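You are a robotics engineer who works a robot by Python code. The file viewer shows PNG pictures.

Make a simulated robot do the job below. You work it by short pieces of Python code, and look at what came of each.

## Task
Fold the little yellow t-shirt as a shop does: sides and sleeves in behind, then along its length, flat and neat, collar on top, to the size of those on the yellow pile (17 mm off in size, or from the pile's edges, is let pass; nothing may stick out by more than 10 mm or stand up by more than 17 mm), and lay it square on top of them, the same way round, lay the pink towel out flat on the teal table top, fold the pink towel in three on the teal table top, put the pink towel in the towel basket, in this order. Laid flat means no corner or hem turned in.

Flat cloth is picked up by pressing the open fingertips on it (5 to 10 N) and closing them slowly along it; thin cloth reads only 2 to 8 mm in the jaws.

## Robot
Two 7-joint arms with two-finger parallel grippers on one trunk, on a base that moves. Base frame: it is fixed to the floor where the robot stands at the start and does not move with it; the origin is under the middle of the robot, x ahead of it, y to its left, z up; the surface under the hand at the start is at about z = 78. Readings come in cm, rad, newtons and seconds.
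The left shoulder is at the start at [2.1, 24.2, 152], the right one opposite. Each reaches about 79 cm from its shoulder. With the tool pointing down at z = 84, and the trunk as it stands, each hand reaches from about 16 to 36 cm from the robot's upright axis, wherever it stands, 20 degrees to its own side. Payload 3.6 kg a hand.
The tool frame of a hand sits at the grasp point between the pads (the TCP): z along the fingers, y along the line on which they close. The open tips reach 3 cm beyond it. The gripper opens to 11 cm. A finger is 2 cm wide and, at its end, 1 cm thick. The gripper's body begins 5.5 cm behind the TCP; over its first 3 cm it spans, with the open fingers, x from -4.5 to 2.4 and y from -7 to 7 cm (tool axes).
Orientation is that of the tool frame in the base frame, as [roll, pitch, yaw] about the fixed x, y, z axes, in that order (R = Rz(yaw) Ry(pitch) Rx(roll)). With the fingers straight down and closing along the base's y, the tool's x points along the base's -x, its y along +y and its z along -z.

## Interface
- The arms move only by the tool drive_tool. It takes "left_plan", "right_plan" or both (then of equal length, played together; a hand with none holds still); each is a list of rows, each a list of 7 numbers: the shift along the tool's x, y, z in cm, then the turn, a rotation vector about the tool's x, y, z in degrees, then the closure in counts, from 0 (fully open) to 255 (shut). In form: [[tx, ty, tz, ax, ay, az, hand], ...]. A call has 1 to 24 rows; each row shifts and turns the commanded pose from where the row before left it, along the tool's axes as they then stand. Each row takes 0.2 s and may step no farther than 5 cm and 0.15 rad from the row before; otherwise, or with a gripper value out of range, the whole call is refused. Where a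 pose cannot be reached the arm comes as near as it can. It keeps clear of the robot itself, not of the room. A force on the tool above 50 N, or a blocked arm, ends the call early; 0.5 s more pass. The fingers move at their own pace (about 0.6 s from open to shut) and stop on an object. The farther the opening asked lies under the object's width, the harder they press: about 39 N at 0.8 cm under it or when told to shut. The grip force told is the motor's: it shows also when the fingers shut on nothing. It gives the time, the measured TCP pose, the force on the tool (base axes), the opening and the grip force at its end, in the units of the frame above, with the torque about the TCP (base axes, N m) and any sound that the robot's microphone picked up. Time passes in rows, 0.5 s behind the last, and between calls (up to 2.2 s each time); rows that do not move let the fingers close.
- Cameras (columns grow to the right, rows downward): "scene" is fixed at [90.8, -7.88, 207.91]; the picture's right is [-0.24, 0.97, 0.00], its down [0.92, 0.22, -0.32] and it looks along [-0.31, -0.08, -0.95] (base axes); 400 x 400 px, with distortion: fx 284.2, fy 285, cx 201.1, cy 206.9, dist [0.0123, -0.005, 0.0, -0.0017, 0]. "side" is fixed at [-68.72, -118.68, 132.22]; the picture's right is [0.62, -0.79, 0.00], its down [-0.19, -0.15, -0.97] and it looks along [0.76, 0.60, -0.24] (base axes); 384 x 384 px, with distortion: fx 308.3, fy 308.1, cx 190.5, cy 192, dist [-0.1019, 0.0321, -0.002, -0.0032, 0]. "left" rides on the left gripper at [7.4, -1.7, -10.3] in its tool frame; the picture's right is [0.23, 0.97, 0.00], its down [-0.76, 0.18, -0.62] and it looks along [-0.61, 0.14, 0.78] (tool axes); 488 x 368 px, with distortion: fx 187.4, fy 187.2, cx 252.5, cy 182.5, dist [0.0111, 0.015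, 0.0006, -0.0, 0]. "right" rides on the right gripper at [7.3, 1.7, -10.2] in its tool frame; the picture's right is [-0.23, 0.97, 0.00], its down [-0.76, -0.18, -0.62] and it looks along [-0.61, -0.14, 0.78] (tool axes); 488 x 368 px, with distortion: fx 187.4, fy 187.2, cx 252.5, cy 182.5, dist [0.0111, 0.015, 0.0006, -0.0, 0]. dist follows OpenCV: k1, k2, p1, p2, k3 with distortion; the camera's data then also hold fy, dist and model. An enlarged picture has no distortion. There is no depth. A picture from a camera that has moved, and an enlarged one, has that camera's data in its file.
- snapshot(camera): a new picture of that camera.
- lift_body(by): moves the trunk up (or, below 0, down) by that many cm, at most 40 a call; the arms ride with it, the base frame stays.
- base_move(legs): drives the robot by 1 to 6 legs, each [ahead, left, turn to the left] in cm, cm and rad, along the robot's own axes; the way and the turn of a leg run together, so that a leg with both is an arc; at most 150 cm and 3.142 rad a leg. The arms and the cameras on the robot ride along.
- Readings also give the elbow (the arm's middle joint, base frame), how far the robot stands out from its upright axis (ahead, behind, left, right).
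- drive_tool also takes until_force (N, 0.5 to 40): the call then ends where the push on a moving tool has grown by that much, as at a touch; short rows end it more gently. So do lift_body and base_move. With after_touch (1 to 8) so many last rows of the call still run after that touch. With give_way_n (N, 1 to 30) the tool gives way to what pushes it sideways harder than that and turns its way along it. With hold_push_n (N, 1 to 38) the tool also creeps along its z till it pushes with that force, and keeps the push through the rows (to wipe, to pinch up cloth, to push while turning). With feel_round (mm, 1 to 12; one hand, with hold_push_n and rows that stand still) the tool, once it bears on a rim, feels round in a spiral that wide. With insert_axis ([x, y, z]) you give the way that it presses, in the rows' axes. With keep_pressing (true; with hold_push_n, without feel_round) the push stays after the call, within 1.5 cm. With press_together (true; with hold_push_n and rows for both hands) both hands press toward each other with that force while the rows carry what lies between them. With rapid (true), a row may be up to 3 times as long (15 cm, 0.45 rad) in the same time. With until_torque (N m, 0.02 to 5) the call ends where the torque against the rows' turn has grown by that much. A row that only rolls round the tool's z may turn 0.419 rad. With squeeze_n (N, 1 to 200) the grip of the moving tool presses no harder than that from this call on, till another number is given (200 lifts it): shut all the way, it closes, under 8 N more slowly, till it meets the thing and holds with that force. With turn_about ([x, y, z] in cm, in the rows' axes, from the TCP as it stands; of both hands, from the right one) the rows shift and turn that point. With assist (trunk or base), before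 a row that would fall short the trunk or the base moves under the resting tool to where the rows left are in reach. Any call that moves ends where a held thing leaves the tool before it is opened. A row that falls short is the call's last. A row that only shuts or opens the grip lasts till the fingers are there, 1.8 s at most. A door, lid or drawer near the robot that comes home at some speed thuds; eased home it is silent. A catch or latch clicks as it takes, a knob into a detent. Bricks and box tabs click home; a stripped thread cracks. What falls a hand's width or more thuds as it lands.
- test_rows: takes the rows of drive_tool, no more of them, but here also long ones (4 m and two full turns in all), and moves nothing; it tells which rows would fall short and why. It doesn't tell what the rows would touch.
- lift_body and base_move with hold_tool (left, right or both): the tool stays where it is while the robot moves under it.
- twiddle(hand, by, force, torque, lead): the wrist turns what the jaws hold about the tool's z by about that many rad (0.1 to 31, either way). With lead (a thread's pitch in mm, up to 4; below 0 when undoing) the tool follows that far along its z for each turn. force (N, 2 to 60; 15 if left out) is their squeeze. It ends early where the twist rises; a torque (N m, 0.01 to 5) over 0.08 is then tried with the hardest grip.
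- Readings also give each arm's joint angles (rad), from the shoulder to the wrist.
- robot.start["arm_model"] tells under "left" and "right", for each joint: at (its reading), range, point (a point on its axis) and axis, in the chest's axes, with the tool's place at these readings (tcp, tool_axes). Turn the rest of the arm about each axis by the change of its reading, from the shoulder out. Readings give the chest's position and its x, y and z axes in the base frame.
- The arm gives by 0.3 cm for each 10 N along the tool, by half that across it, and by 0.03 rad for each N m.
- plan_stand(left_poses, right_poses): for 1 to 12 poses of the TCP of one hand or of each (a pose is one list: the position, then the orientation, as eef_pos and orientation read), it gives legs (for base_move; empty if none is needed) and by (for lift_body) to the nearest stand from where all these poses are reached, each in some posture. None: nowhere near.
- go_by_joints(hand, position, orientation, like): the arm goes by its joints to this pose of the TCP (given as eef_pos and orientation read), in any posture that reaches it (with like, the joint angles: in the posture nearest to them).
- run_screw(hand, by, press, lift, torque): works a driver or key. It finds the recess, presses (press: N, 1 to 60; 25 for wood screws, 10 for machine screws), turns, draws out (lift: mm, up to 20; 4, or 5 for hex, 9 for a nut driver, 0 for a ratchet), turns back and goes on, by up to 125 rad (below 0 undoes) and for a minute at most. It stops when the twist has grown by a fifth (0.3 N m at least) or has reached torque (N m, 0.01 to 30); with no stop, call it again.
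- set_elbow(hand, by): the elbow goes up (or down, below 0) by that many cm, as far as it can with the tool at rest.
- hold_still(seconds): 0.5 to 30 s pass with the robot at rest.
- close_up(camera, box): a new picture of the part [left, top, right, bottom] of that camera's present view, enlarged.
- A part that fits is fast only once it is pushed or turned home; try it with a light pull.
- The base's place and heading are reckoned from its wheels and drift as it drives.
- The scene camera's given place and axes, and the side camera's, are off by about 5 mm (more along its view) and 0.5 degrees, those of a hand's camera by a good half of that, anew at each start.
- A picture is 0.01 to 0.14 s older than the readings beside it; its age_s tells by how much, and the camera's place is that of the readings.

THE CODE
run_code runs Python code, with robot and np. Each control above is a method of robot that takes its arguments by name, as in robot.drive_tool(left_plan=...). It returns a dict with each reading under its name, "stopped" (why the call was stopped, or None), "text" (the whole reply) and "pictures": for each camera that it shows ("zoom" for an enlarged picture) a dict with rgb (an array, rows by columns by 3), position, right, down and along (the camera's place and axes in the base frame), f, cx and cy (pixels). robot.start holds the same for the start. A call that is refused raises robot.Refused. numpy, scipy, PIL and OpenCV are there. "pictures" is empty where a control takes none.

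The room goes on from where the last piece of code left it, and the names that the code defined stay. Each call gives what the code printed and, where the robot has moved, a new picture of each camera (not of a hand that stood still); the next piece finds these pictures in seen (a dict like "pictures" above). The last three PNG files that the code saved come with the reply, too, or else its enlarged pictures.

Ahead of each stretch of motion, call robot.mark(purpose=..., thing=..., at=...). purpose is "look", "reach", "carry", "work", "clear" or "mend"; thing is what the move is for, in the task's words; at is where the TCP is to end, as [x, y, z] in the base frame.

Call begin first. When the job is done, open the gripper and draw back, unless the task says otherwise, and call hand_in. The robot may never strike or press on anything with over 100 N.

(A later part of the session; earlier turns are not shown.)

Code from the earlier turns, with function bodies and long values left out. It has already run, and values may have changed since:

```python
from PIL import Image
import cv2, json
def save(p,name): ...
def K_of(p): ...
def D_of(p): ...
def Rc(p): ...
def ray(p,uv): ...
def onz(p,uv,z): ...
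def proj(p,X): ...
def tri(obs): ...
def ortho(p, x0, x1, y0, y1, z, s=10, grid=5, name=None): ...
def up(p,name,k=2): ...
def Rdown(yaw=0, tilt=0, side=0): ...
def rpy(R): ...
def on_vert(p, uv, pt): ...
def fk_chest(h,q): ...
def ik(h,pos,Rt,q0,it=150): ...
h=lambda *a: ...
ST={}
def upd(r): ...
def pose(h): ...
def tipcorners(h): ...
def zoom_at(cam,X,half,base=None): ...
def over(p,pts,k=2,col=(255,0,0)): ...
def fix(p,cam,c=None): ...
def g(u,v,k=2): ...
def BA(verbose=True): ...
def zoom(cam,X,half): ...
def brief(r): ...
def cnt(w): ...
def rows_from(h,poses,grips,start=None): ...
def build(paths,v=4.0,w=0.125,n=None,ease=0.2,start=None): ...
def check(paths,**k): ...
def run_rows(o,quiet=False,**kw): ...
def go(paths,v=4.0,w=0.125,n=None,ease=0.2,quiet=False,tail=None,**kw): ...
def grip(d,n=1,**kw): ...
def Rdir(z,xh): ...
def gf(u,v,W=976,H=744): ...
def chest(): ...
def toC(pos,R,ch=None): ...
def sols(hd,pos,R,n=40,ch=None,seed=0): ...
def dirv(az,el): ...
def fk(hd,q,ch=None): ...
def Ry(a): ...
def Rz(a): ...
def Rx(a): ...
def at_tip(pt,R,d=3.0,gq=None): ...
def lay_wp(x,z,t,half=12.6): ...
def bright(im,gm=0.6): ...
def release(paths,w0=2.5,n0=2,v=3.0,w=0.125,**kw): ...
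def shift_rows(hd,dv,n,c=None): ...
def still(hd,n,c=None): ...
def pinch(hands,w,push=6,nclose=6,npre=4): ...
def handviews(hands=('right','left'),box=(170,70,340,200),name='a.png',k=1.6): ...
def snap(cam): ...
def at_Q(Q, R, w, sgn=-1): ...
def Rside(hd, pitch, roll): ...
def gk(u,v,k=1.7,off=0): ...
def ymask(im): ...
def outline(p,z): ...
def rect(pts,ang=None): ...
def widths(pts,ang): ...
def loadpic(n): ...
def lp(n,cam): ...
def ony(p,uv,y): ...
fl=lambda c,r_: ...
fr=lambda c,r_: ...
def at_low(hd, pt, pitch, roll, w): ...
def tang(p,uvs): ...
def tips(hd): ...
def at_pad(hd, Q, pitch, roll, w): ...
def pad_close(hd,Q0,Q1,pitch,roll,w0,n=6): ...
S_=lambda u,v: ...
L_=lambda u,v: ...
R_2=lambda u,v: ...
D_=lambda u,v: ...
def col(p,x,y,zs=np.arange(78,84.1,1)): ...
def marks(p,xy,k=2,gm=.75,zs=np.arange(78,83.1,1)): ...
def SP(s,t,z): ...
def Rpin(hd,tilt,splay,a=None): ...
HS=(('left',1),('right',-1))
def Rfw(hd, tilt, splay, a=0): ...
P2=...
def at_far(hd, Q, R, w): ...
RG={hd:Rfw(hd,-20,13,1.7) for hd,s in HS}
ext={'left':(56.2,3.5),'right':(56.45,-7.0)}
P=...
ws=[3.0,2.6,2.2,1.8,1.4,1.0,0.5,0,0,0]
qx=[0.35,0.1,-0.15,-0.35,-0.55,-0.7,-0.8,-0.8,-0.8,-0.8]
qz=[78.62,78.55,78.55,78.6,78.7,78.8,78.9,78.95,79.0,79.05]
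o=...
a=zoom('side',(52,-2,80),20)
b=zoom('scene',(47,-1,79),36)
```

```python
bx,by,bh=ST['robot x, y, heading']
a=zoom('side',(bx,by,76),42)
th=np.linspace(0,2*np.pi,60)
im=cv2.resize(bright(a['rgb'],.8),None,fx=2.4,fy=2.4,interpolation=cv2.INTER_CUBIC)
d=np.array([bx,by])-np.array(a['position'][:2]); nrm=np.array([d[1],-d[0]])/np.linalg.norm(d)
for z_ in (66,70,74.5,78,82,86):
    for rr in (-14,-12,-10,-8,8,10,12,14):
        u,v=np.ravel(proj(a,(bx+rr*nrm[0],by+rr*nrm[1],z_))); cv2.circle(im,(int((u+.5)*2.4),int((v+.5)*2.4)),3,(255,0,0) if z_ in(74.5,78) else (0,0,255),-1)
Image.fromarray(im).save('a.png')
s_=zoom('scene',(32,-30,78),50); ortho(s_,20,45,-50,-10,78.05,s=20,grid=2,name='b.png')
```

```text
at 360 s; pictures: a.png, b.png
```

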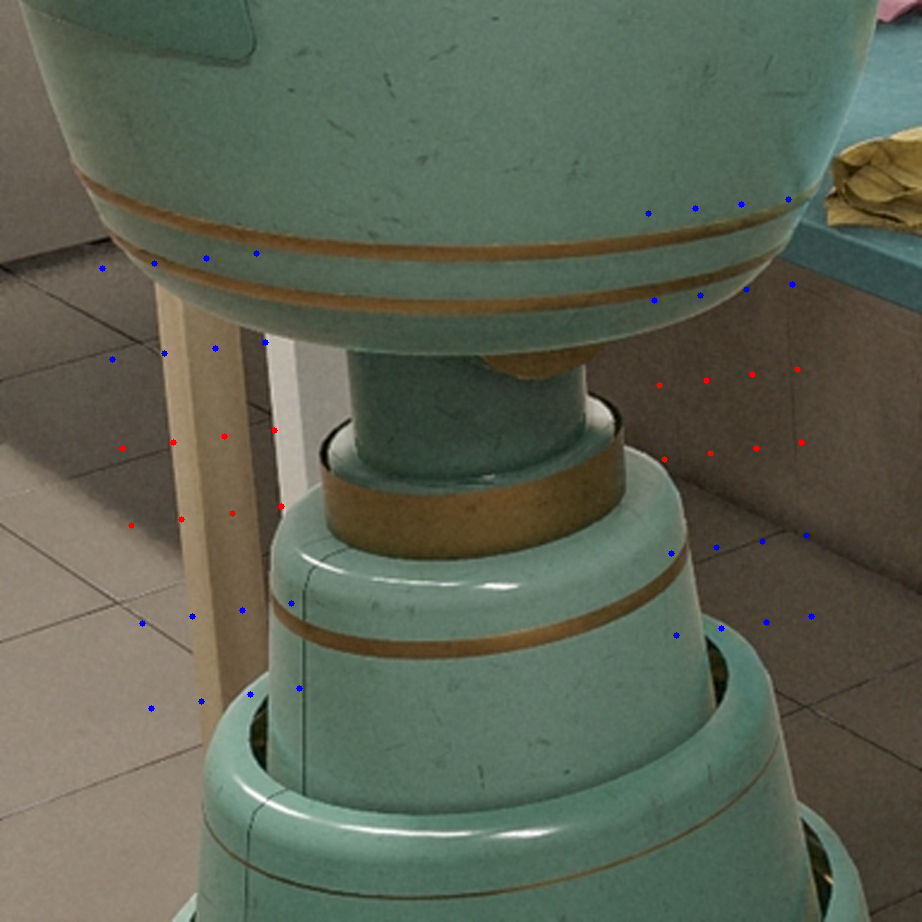

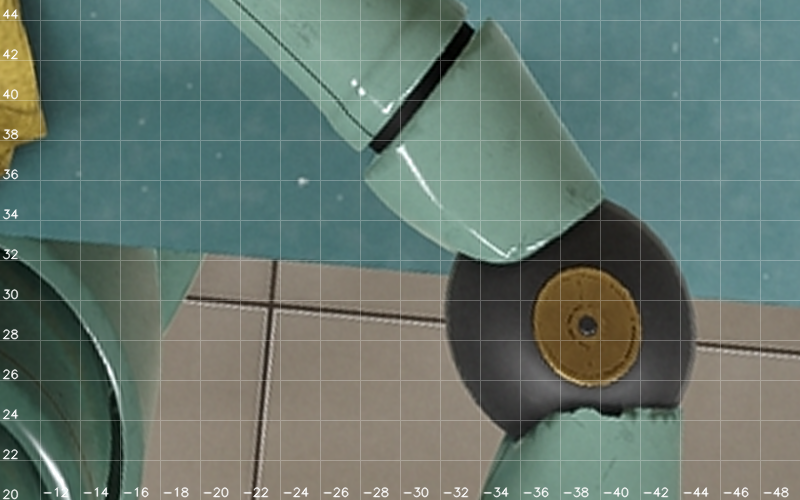

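```python
def W2(x,yc_,z,tilt,a=0,splay=13,h=5.3):
    out={}
    for hd,s in HS:
        out[hd]=at_tip((x-s*h*np.sin(np.radians(a)),yc_+s*h*np.cos(np.radians(a)),z),Rfw(hd,tilt,splay,a))
    return out
def PP(ws): return {hd:[w[hd] for w in ws] for hd,s in HS}
tl_=pose('left'); tr_=pose('right'); tL=tl_[0]+3*tl_[1][:,2]; tR=tr_[0]+3*tr_[1][:,2]; print(tL.round(2),tR.round(2),np.linalg.norm(tL-tR))
hh=np.linalg.norm(tL-tR)/2
P=PP([W2(55.3,-1.8,85,-20,1.5,h=hh),W2(55.5,-2,94,-8,1,h=hh),W2(57,-2.4,102,14,0.5,h=hh),W2(62,-3,108,42,0,h=hh)])
if 'short' not in check(P,v=2.4,w=0.11):
    robot.mark(purpose='carry',thing='yellow t-shirt',at=[76.5,-30,86])
    r=go(P,v=2.4,w=0.11)
    Z=handviews(box=(40,0,450,309),k=1.7)
    a=zoom('side',(62,-3,97),34); up(bright(a['rgb'],.8),'c.png',2.4)
    b=zoom('scene',(62,-3,97),44); up(bright(b['rgb'],.75),'b.png',2.2)
```

```text
[55.    3.42 79.3 ] [55.25 -7.06 79.27] 10.482667938714822
18 rows: every row is in reach
  > left joints allow a turn about the tool's z of: [3.491, -2.618] | right joints allow a turn about the tool's z of: [2.618, -3.491]
stopped=None t=364.3
 left [60.04, 2.87, 110.11] rpy [137.0, 10.0, 81.0] F [-0.2, -0.3, -0.3] w 0.7 gf 8.6
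 right [60.0, -8.92, 110.13] rpy [-137.0, 9.0, -81.0] F [-0.4, 0.1, -0.4] w 0.45 gf 38.8
at 365 s; pictures: scene, right, left, side, a.png, c.png, b.png
```

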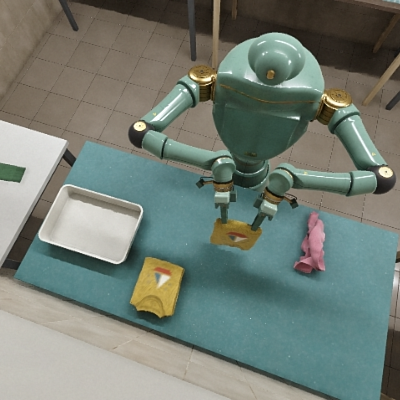

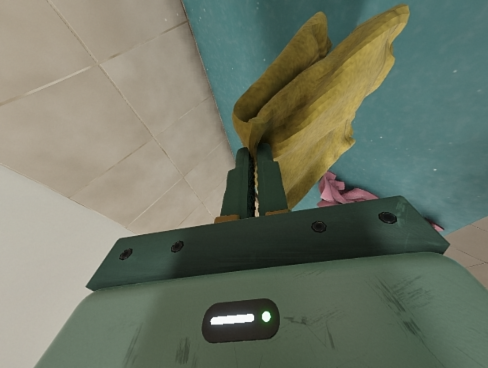

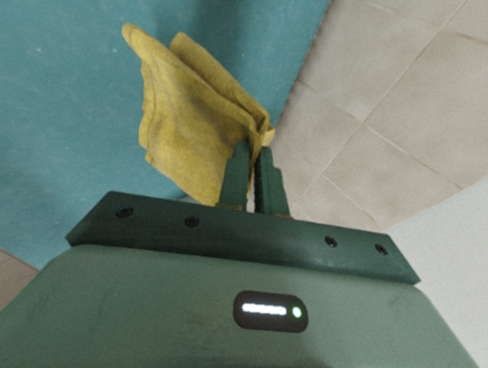

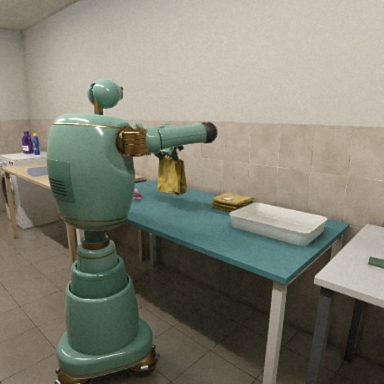

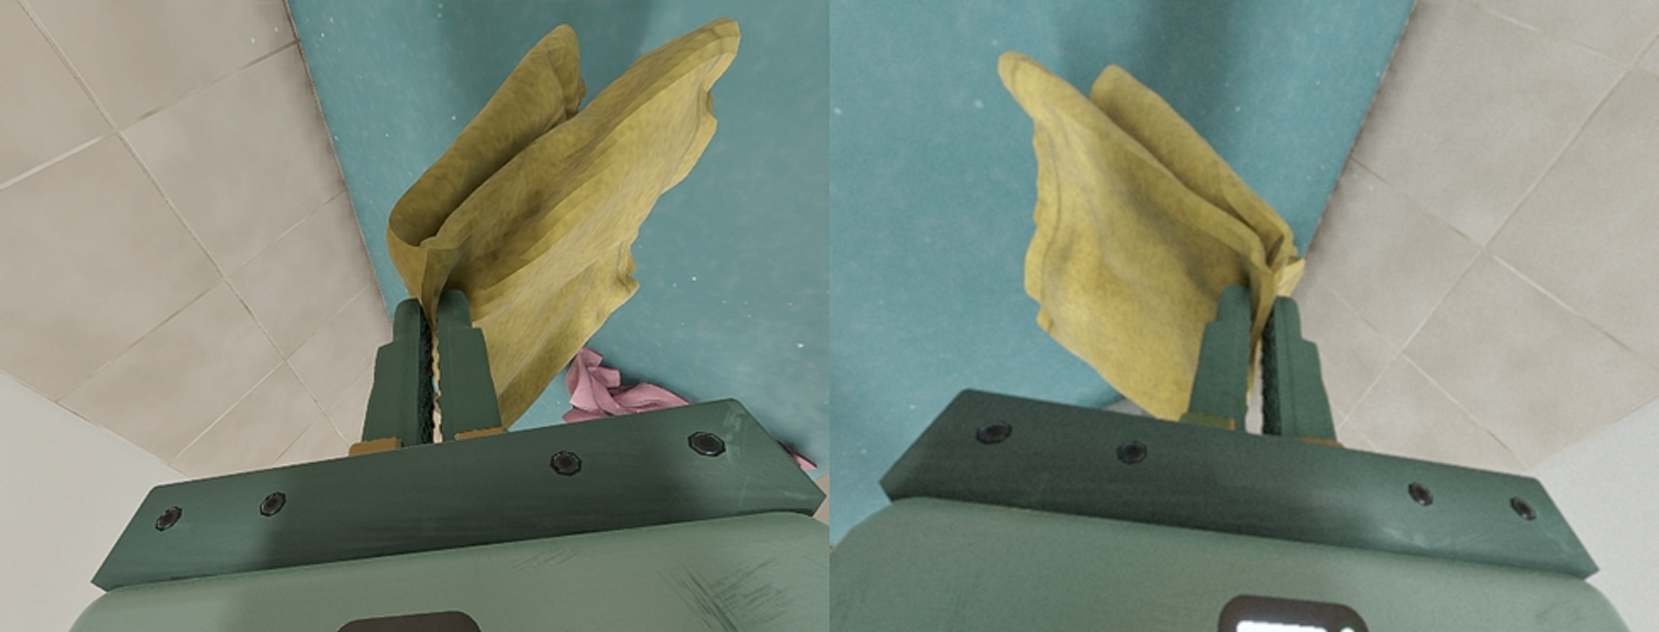

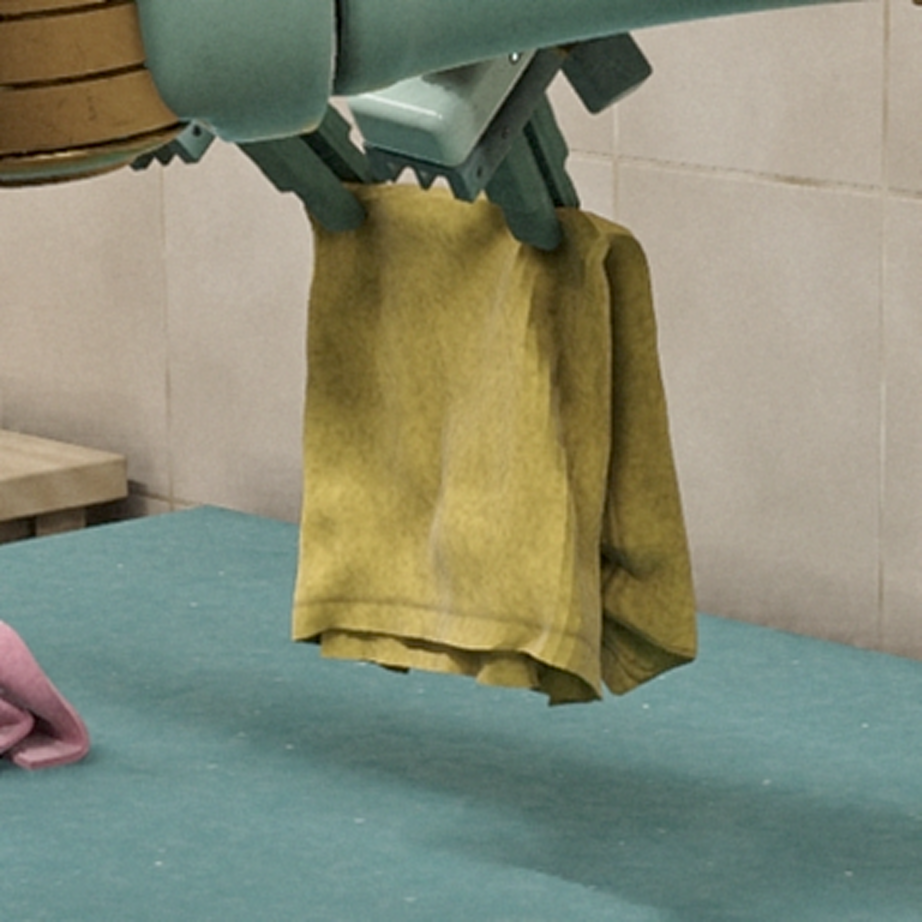

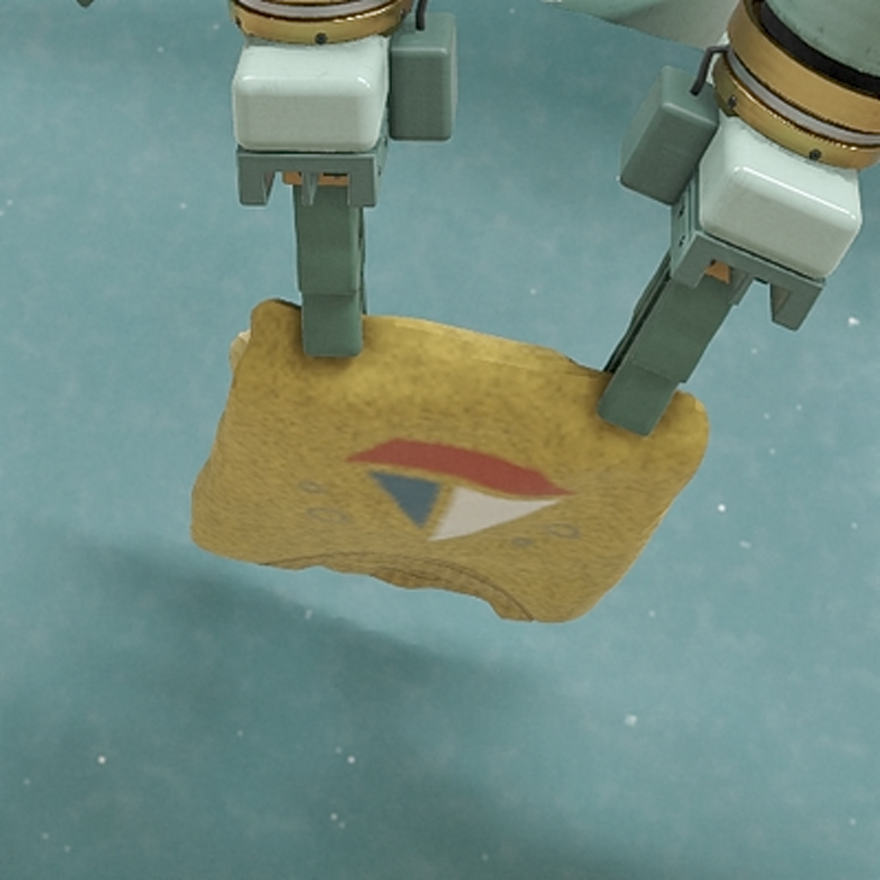

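```python
D_=lambda u,v:(a,g(u,v,2.4)); S_=lambda u,v:(b,g(u,v,2.2)); R_2=lambda u,v:(Z['right'],gk(u,v)); L_=lambda u,v:(Z['left'],gk(u,v,off=829.6))
for nm,obs in (('hem R',[D_(600,698),R_2(735,24)]),('hem L',[D_(293,640),L_(1003,56)]),('sh R',[D_(697,655),R_2(563,27),S_(195,540)]),('sh L',[L_(1112,66),S_(570,620)]),('collar R',[D_(612,693),S_(262,566)])):
    X,e=tri(obs); print(nm,X.round(2),np.round(e,2))
print(tips('right').mean(0).round(2),tips('left').mean(0).round(2))
```

```text
hem R [ 58.35 -12.19  89.07] [1.19 1.19]
hem L [59.77  4.67 88.69] [0.15 0.15]
sh R [ 66.32 -12.    89.09] [0.41 0.53 0.12]
sh L [65.92  4.06 88.03] [0. 0.]
collar R [66.07 -8.69 86.97] [0.53 0.53]
[ 61.96  -8.26 107.96] [ 61.99   2.2  107.93]
at 365 s; pictures: none, as the robot has not moved
```

```python
bx,by,bh=ST['robot x, y, heading']; d=Rz(-np.degrees(bh))@np.array([20.3-bx,-30.0-by,0])
r=robot.base_move(legs=[[float(d[0]),float(d[1]),0]]); brief(r); print(ST['robot x, y, heading'],ST['chest position'])
T_=np.r_[tips('right'),tips('left')]; m=T_.mean(0)
b=zoom('scene',m,30); a=zoom('side',m,20)
Image.fromarray(np.hstack([over(b,T_),cv2.resize(over(a,T_),(800,800))])).save('a.png')
for xm in (102,101,100,99):
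  for tl in (75,85):
    P=PP([W2(85,-30,108,62,0,h=hh),W2(xm,-30,106,tl,0,h=hh),W2(xm-0.5,-30,100.5,tl-4,0,h=hh)]); print(xm,tl,end=' '); check(P)
```

```text
stopped=None t=367.6
 left [71.27, -25.25, 110.06] rpy [137.0, 10.0, 81.0] F [-0.3, 0.0, -0.1] w 0.7 gf 8.7
 right [71.2, -37.03, 110.07] rpy [-137.0, 9.0, -82.0] F [-0.5, 0.2, 0.0] w 0.45 gf 39.1
[20.53, -31.44, -0.003] [24.54, -31.4, 121.93]
102 75 11 rows: every row is in reach
102 85 11 rows: every row is in reach
101 75 11 rows: every row is in reach
101 85 11 rows: every row is in reach
100 75 11 rows: every row is in reach
100 85 11 rows: every row is in reach
99 75 10 rows: every row is in reach
99 85 10 rows: every row is in reach
at 368 s; pictures: scene, right, left, side, a.png
```

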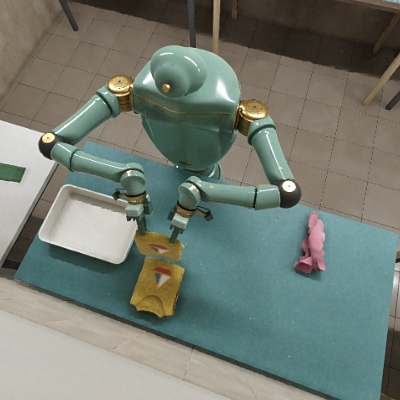

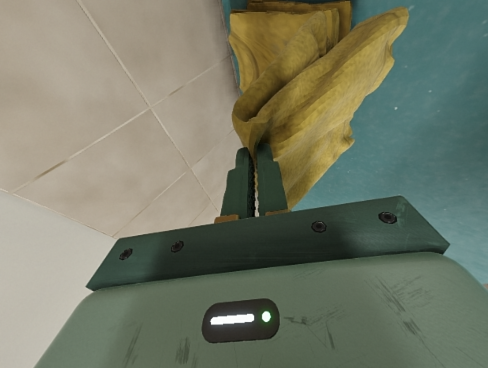

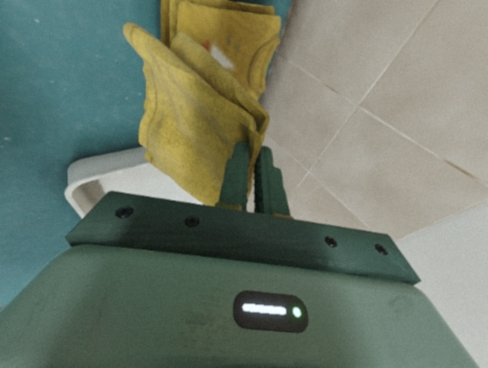

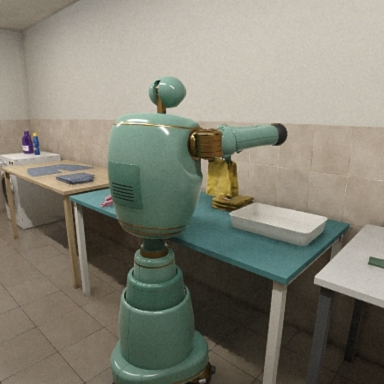

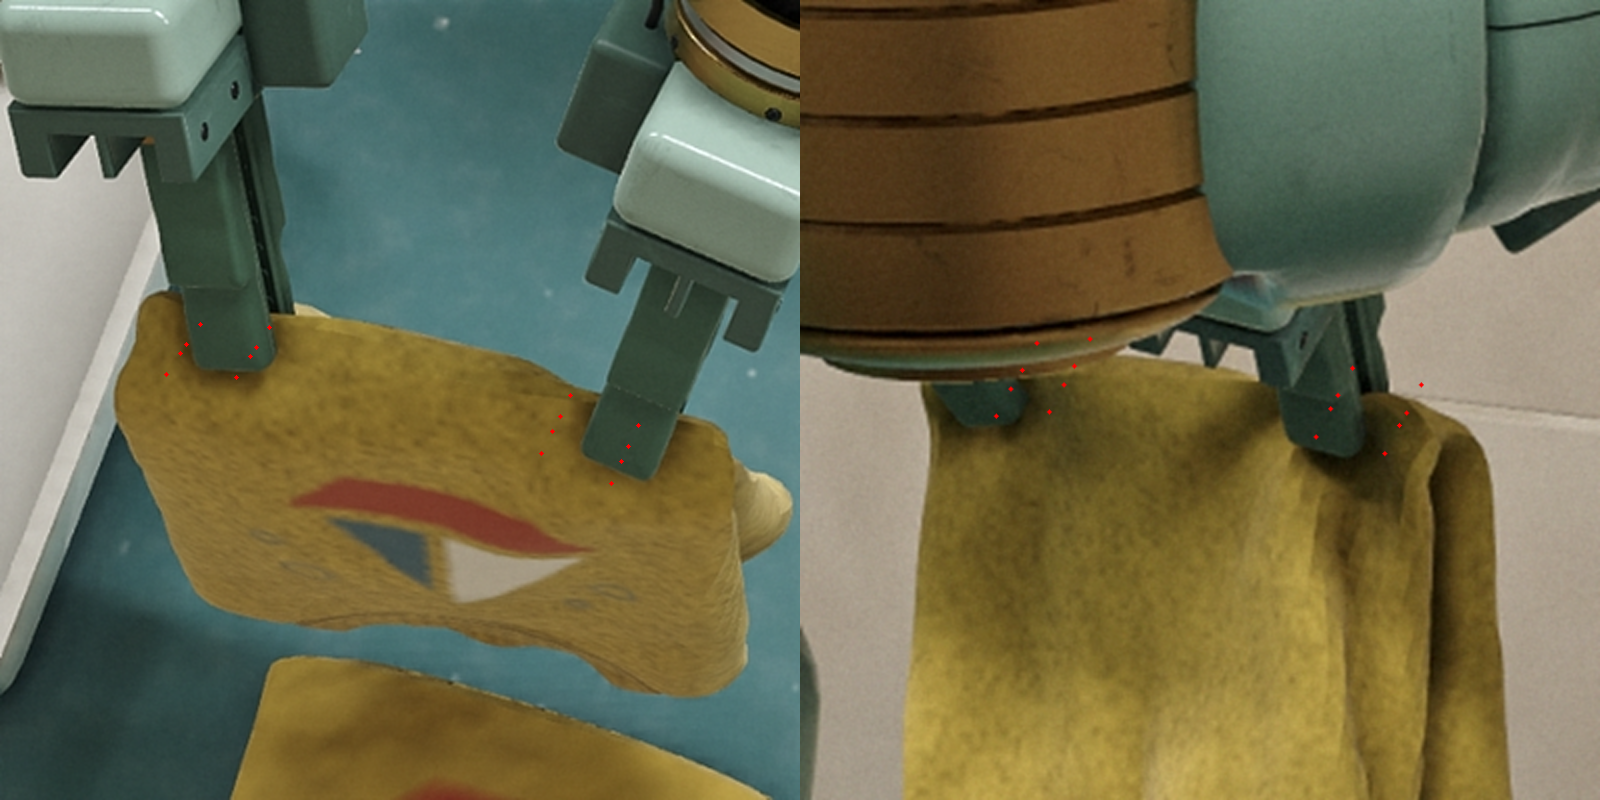

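```python
OFF=np.array([0.3,-0.87,0])
def W3(x,y,z,tilt,a=0): return W2(x+OFF[0],y+OFF[1],z,tilt,a,h=hh)
P=PP([W3(86,-29.7,107.5,62),W3(99.5,-29.6,105.8,80)])
if 'short' not in check(P,v=2.2,w=0.1):
    robot.mark(purpose='carry',thing='yellow t-shirt',at=[76.8,-30.7,85.8])
    r=go(P,v=2.2,w=0.1,ease=0.3)
    Z=handviews(box=(40,0,450,309),k=1.7)
    a=zoom('side',(97,-30,92),30); up(bright(a['rgb'],.8),'c.png',2.4)
    b=zoom('scene',(97,-30,92),44); up(bright(b['rgb'],.75),'b.png',2.2)
```

```text
15 rows: every row is in reach
  > left joints allow a turn about the tool's z of: [4.189, -4.887] | right joints allow a turn about the tool's z of: [4.712, -4.189]
stopped=None t=373.0
 left [96.86, -24.47, 106.39] rpy [100.0, 2.0, 77.0] F [0.0, 0.0, -0.2] w 0.67 gf 8.0
 right [96.94, -36.32, 106.38] rpy [-100.0, 2.0, -77.0] F [-0.8, 0.3, -0.6] w 0.42 gf 39.1
at 374 s; pictures: scene, right, left, side, a.png, c.png, b.png
```

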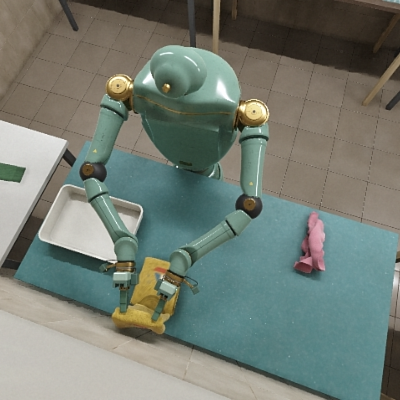

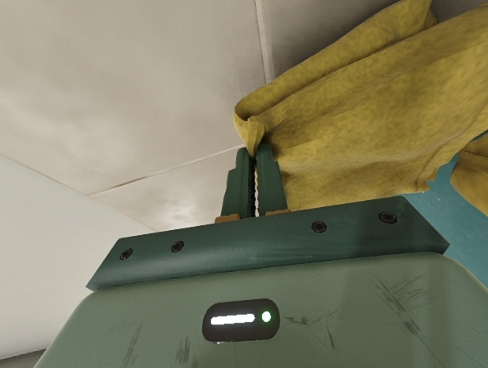

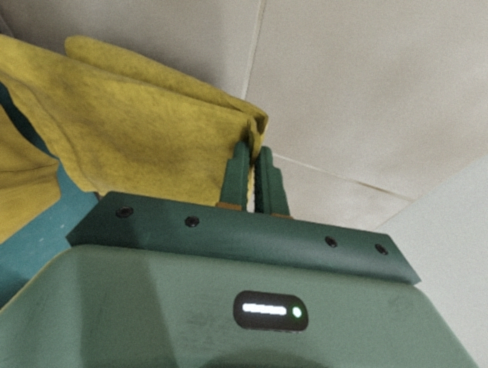

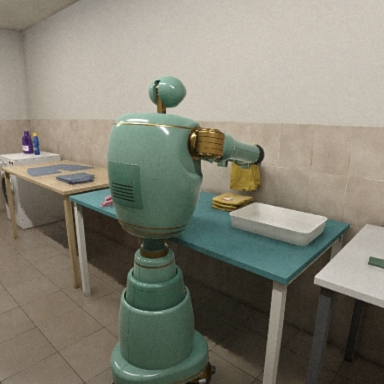

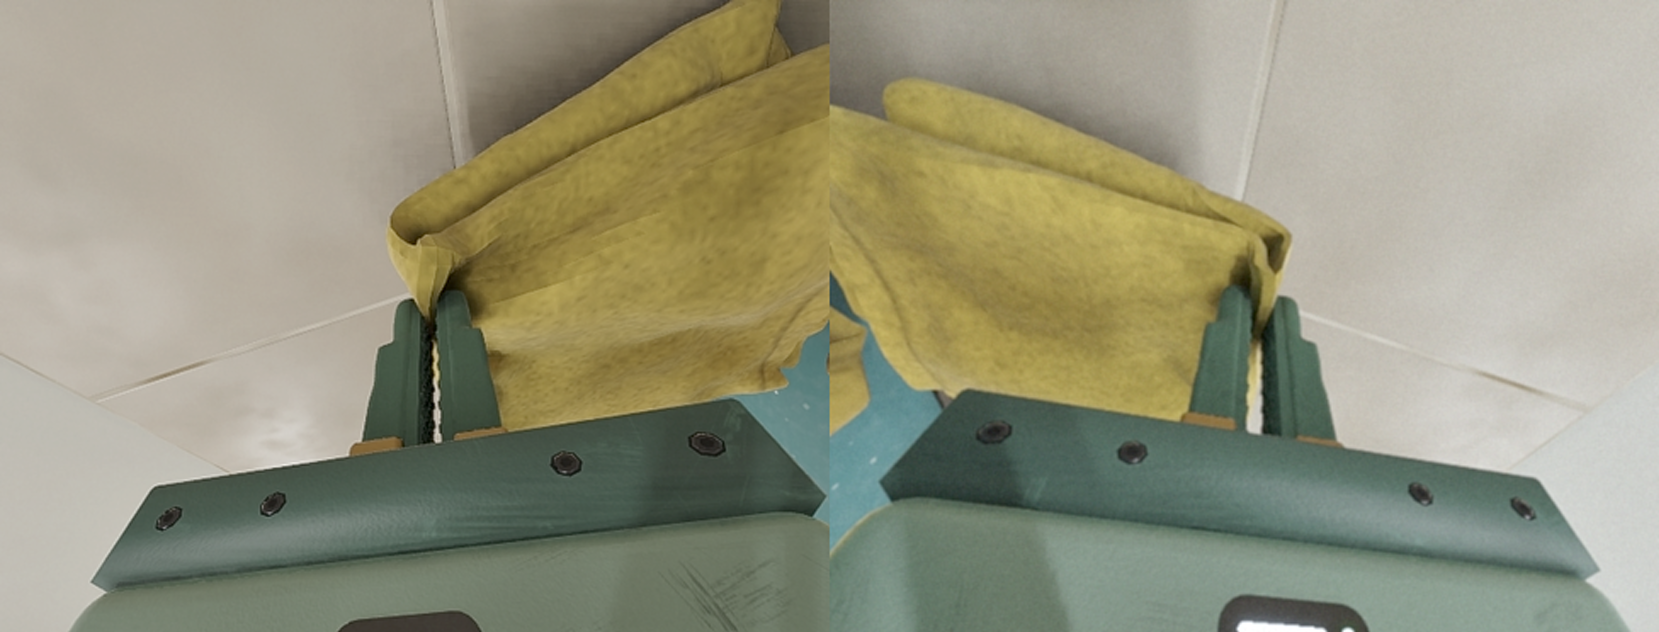

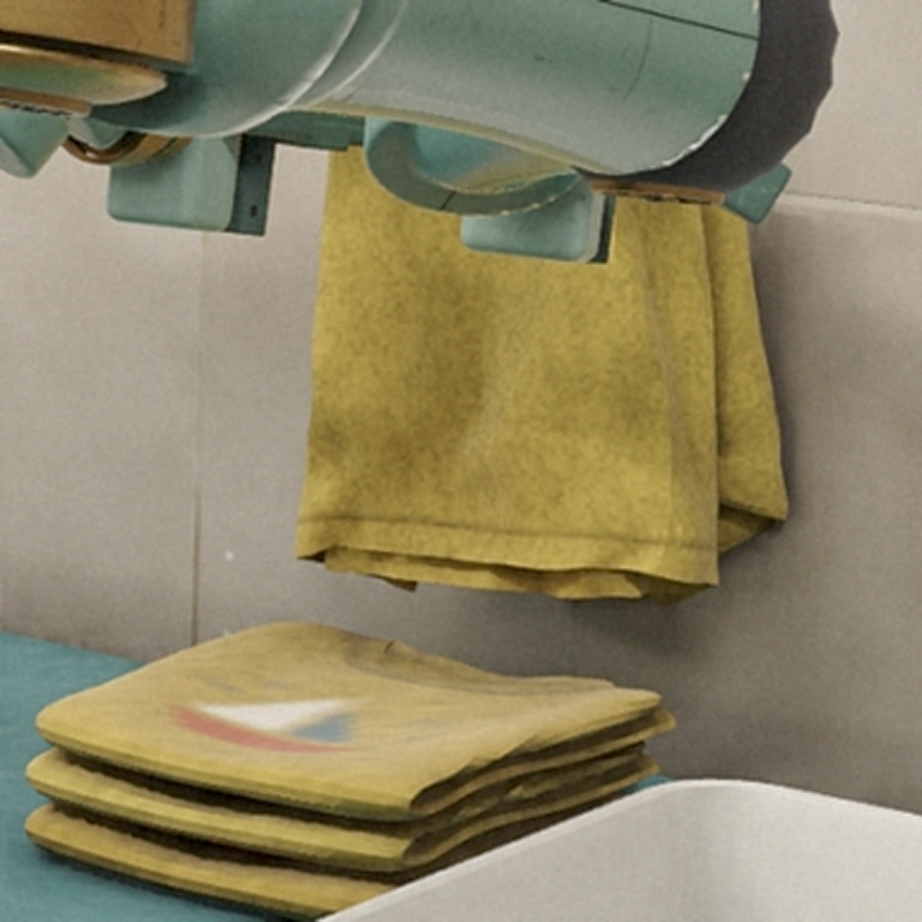

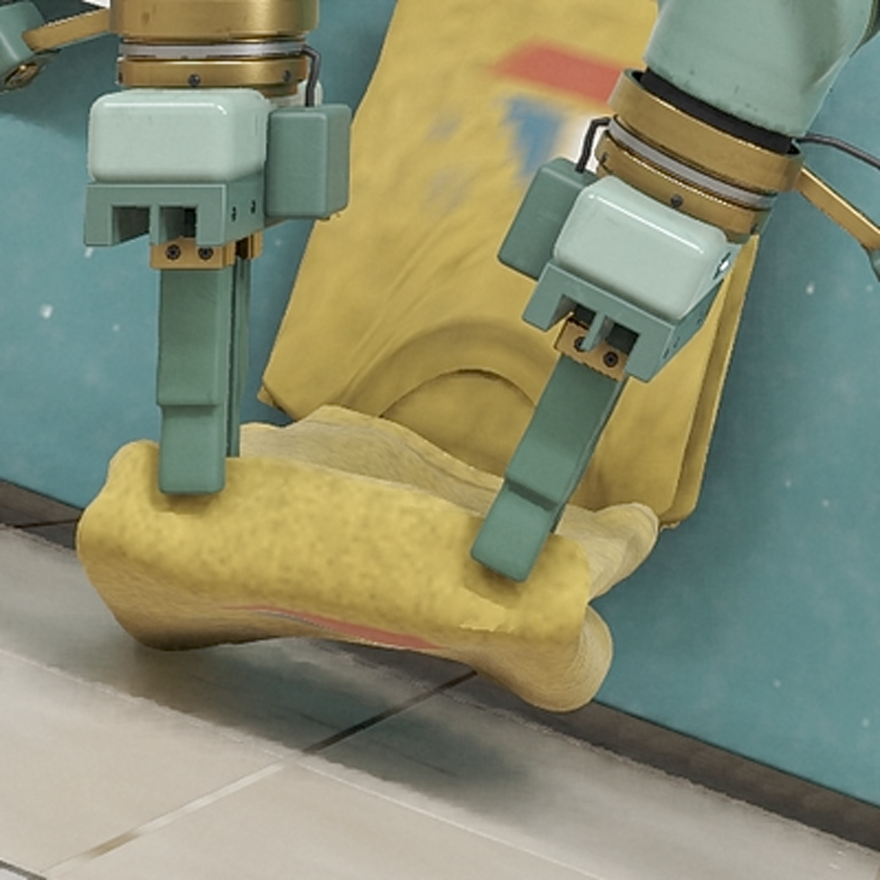

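```python
zs=zoom('scene',[92,-30,88],55); up(zs,'a.png',1)
sd=zoom('side',[95,-30,92],32); up(sd,'b.png',1)
handviews(('right','left'),None,'c.png',1.7) if False else None
print(zs['rgb'].shape, sd['rgb'].shape)
```

```text
(400, 400, 3) (384, 384, 3)
(hands=('right', 'left'), box=(170, 70, 340, 200), name='a.png', k=1.6)
at 374 s; pictures: a.png, b.png
```

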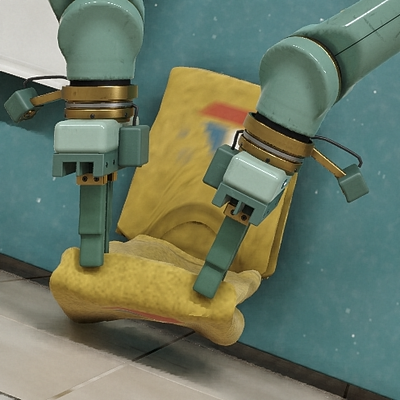

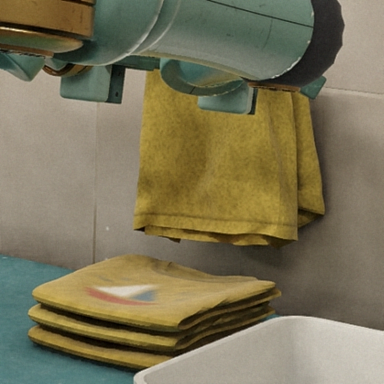

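```python
P=PP([W3(101.0,-29.65,104.6,80),W3(101.4,-29.7,101.0,80)])
t=check(P,v=1.2)
if 'short' not in t:
    robot.mark(purpose='carry',thing='yellow t-shirt',at=P['left'][-1][0].round(1).tolist())
    r=go(P,v=1.2)
    zs=zoom('scene',[92,-30,88],55); up(zs,'a.png',2)
    sd=zoom('side',[95,-30,88],28); up(sd,'b.png',2)
    Z=handviews(box=(150,120,380,368),name='c.png',k=1.5)
```

```text
6 rows: every row is in reach
  > left joints allow a turn about the tool's z of: [4.189, -5.411] | right joints allow a turn about the tool's z of: [5.236, -4.189]
stopped=None t=376.0
 left [98.82, -24.69, 101.49] rpy [100.0, 3.0, 77.0] F [0.2, 0.0, -0.2] w 0.67 gf 8.1
 right [98.77, -36.51, 101.61] rpy [-100.0, 2.0, -77.0] F [-0.8, 0.0, -0.3] w 0.42 gf 39.0
at 376 s; pictures: scene, right, left, side, a.png, b.png, c.png
```

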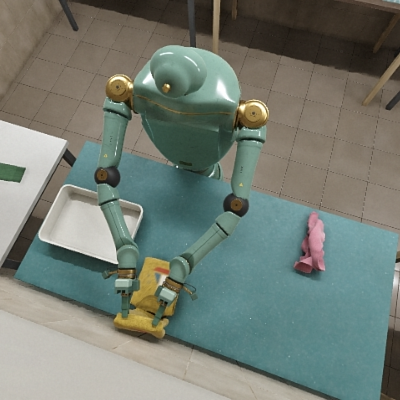

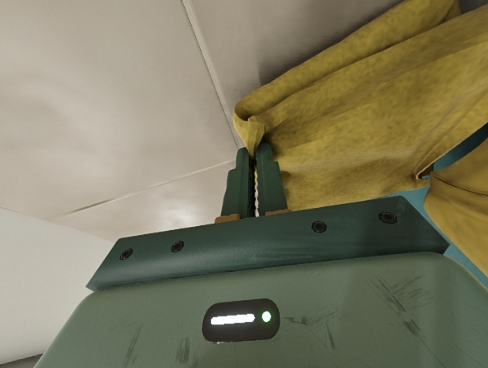

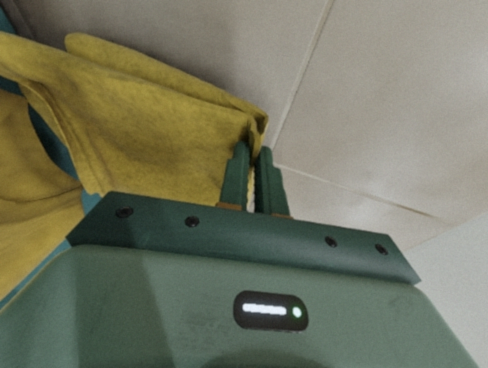

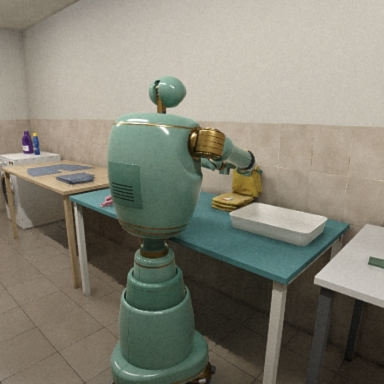

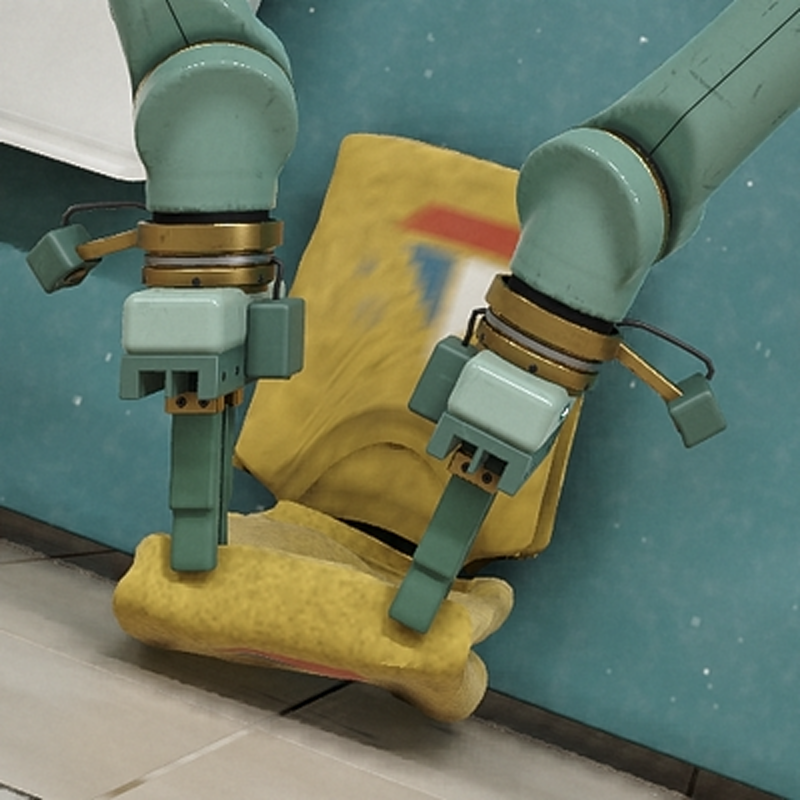

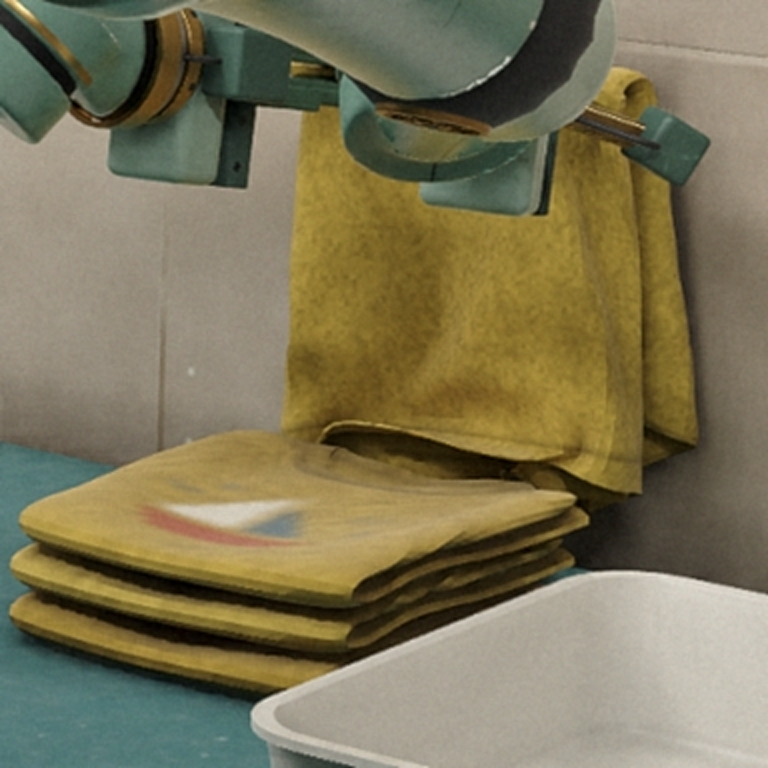

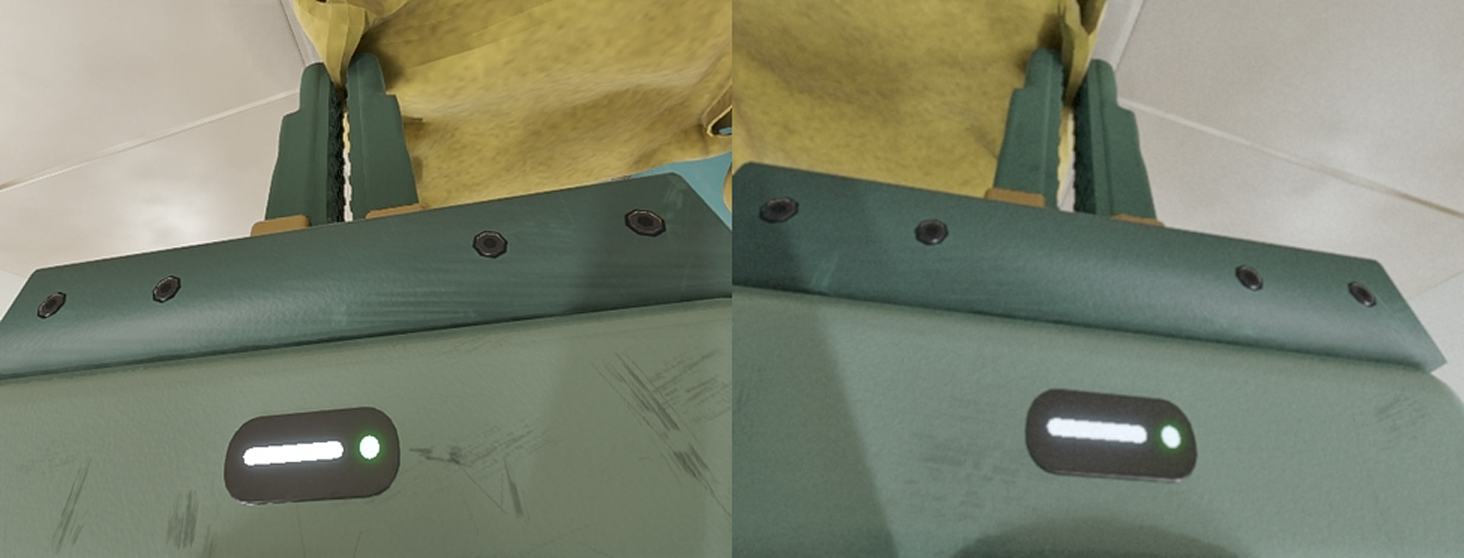

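```python
sd=zoom('side',[99,-31,84],16); up(bright(sd['rgb'],0.7),'a.png',2.5)
zr=fix(robot.close_up(camera='right',box=[370,100,488,230])['pictures']['zoom'],'right')
zl=fix(robot.close_up(camera='left',box=[0,20,170,220])['pictures']['zoom'],'left')
print(zr['rgb'].shape,zl['rgb'].shape)
up(bright(zr['rgb'],0.7),'b.png',2); up(bright(zl['rgb'],0.7),'c.png',2)
```

```text
(372, 488, 3) (372, 488, 3)
at 376 s; pictures: a.png, b.png, c.png
```

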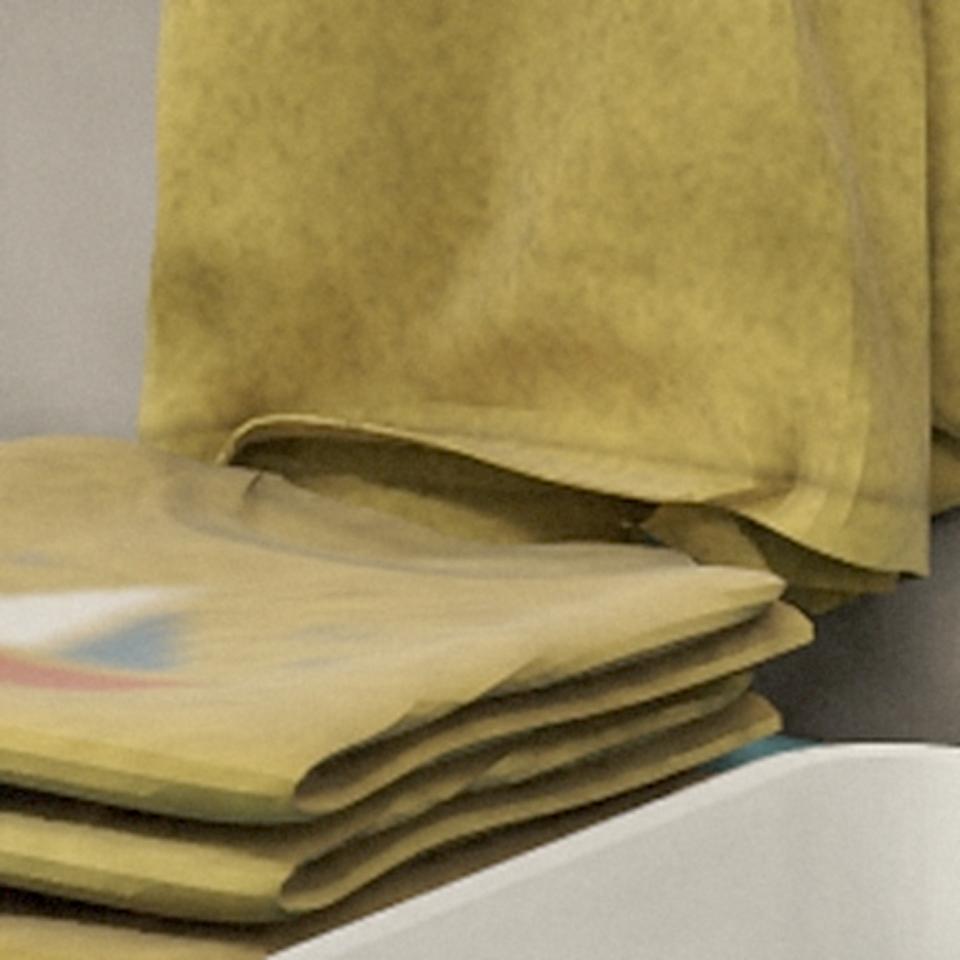

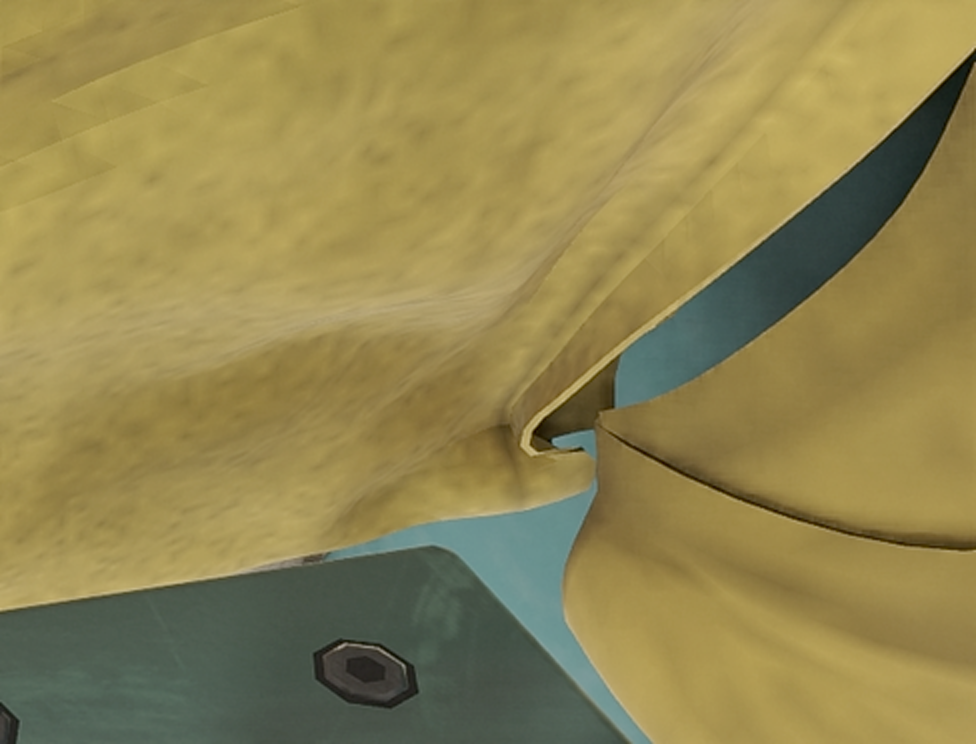

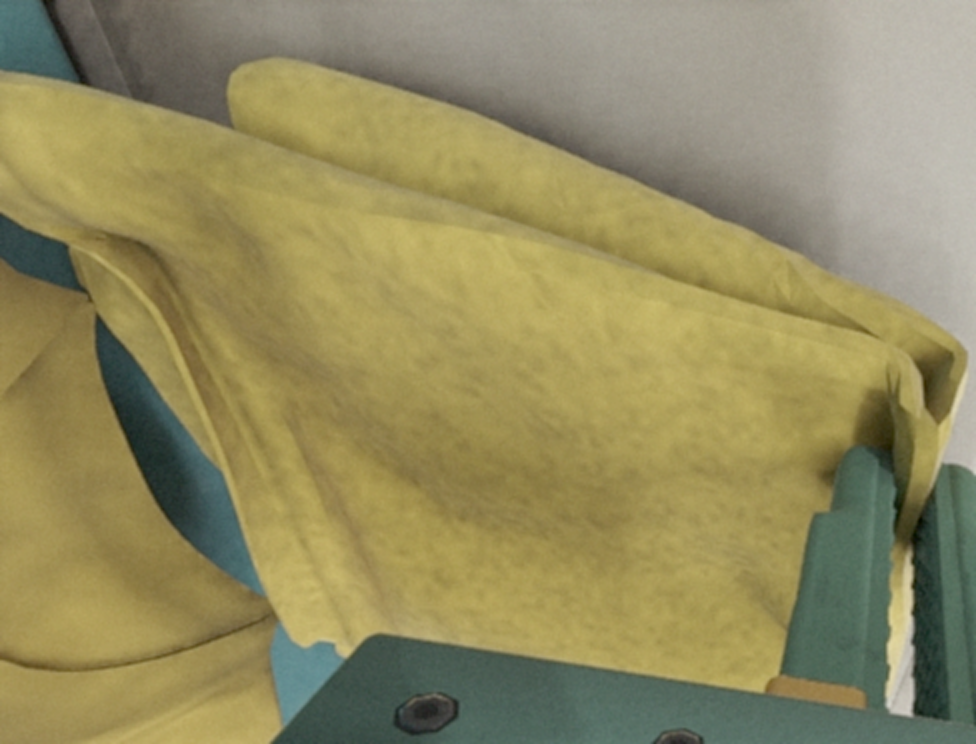

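```python
for x,z,tl in ((102.5,103.5,82),(103,103.5,82),(103.5,103.5,82),(104,103.5,82),(103,101,82),(103.5,101,82),(103.5,101,88),(103.5,104,88),(104,101,75)):
    print(x,z,tl,end=' : '); check(PP([W3(x,-29.7,z,tl)]))
print(tri([(sd,(232/2.5,455/2.5)),(zr,(525/2,440/2))]))
print(tri([(sd,(255/2.5,478/2.5)),(zr,(600/2,415/2)),(zl,(272/2,616/2))]))
```

```text
102.5 103.5 82 : 2 rows: every row is in reach
103 103.5 82 : 2 rows: every row is in reach
103.5 103.5 82 : 2 rows: every row is in reach
104 103.5 82 : 2 rows: right hand would fall short: row 2 (row 2: the arm is stretched; short by 0.5 cm and 0.0 rad; the last pose is in reach with the trunk moved by -10.0 cm; with assist the robot looks for a place from which the rows are in reach)
103 101 82 : 2 rows: every row is in reach
103.5 101 82 : 2 rows: right hand would fall short: row 2 (row 2: the arm is stretched; short by 0.7 cm and 0.017 rad; the last pose is in reach with the trunk moved by -10.0 cm; with assist the robot looks for a place from which the rows are in reach)
103.5 101 88 : 2 rows: left hand would fall short: row 2 (row 2: the arm is stretched; short by 0.3 cm and 0.017 rad; the last pose is in reach with the trunk moved by -10.0 cm; with assist the robot looks for a place from which the rows are in reach)
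right hand would fall short: row 2 (row 2: the arm is stretched; short by 0.8 cm and 0.052 rad; the last pose is in reach with the trunk moved by -10.0 cm; with assist the robot looks for a place from which the rows are in reach)
103.5 104 88 : 2 rows: every row is in reach
104 101 75 : 2 rows: right hand would fall short: row 2 (row 2: the arm is stretched; short by 0.9 cm and 0.017 rad; the last pose is in reach with the trunk moved by -15.0 cm; with assist the robot looks for a place from which the rows are in reach)
(array([100.73199523, -24.35214312,  82.93123356]), [np.float64(0.08279009011684187), np.float64(0.08279009011684535)])
(array([ 97.01442665, -29.45196668,  86.08550994]), [np.float64(3.0176120691757777), np.float64(1.1208270457265517), np.float64(2.299771503087205)])
at 376 s; pictures: scene, side
```

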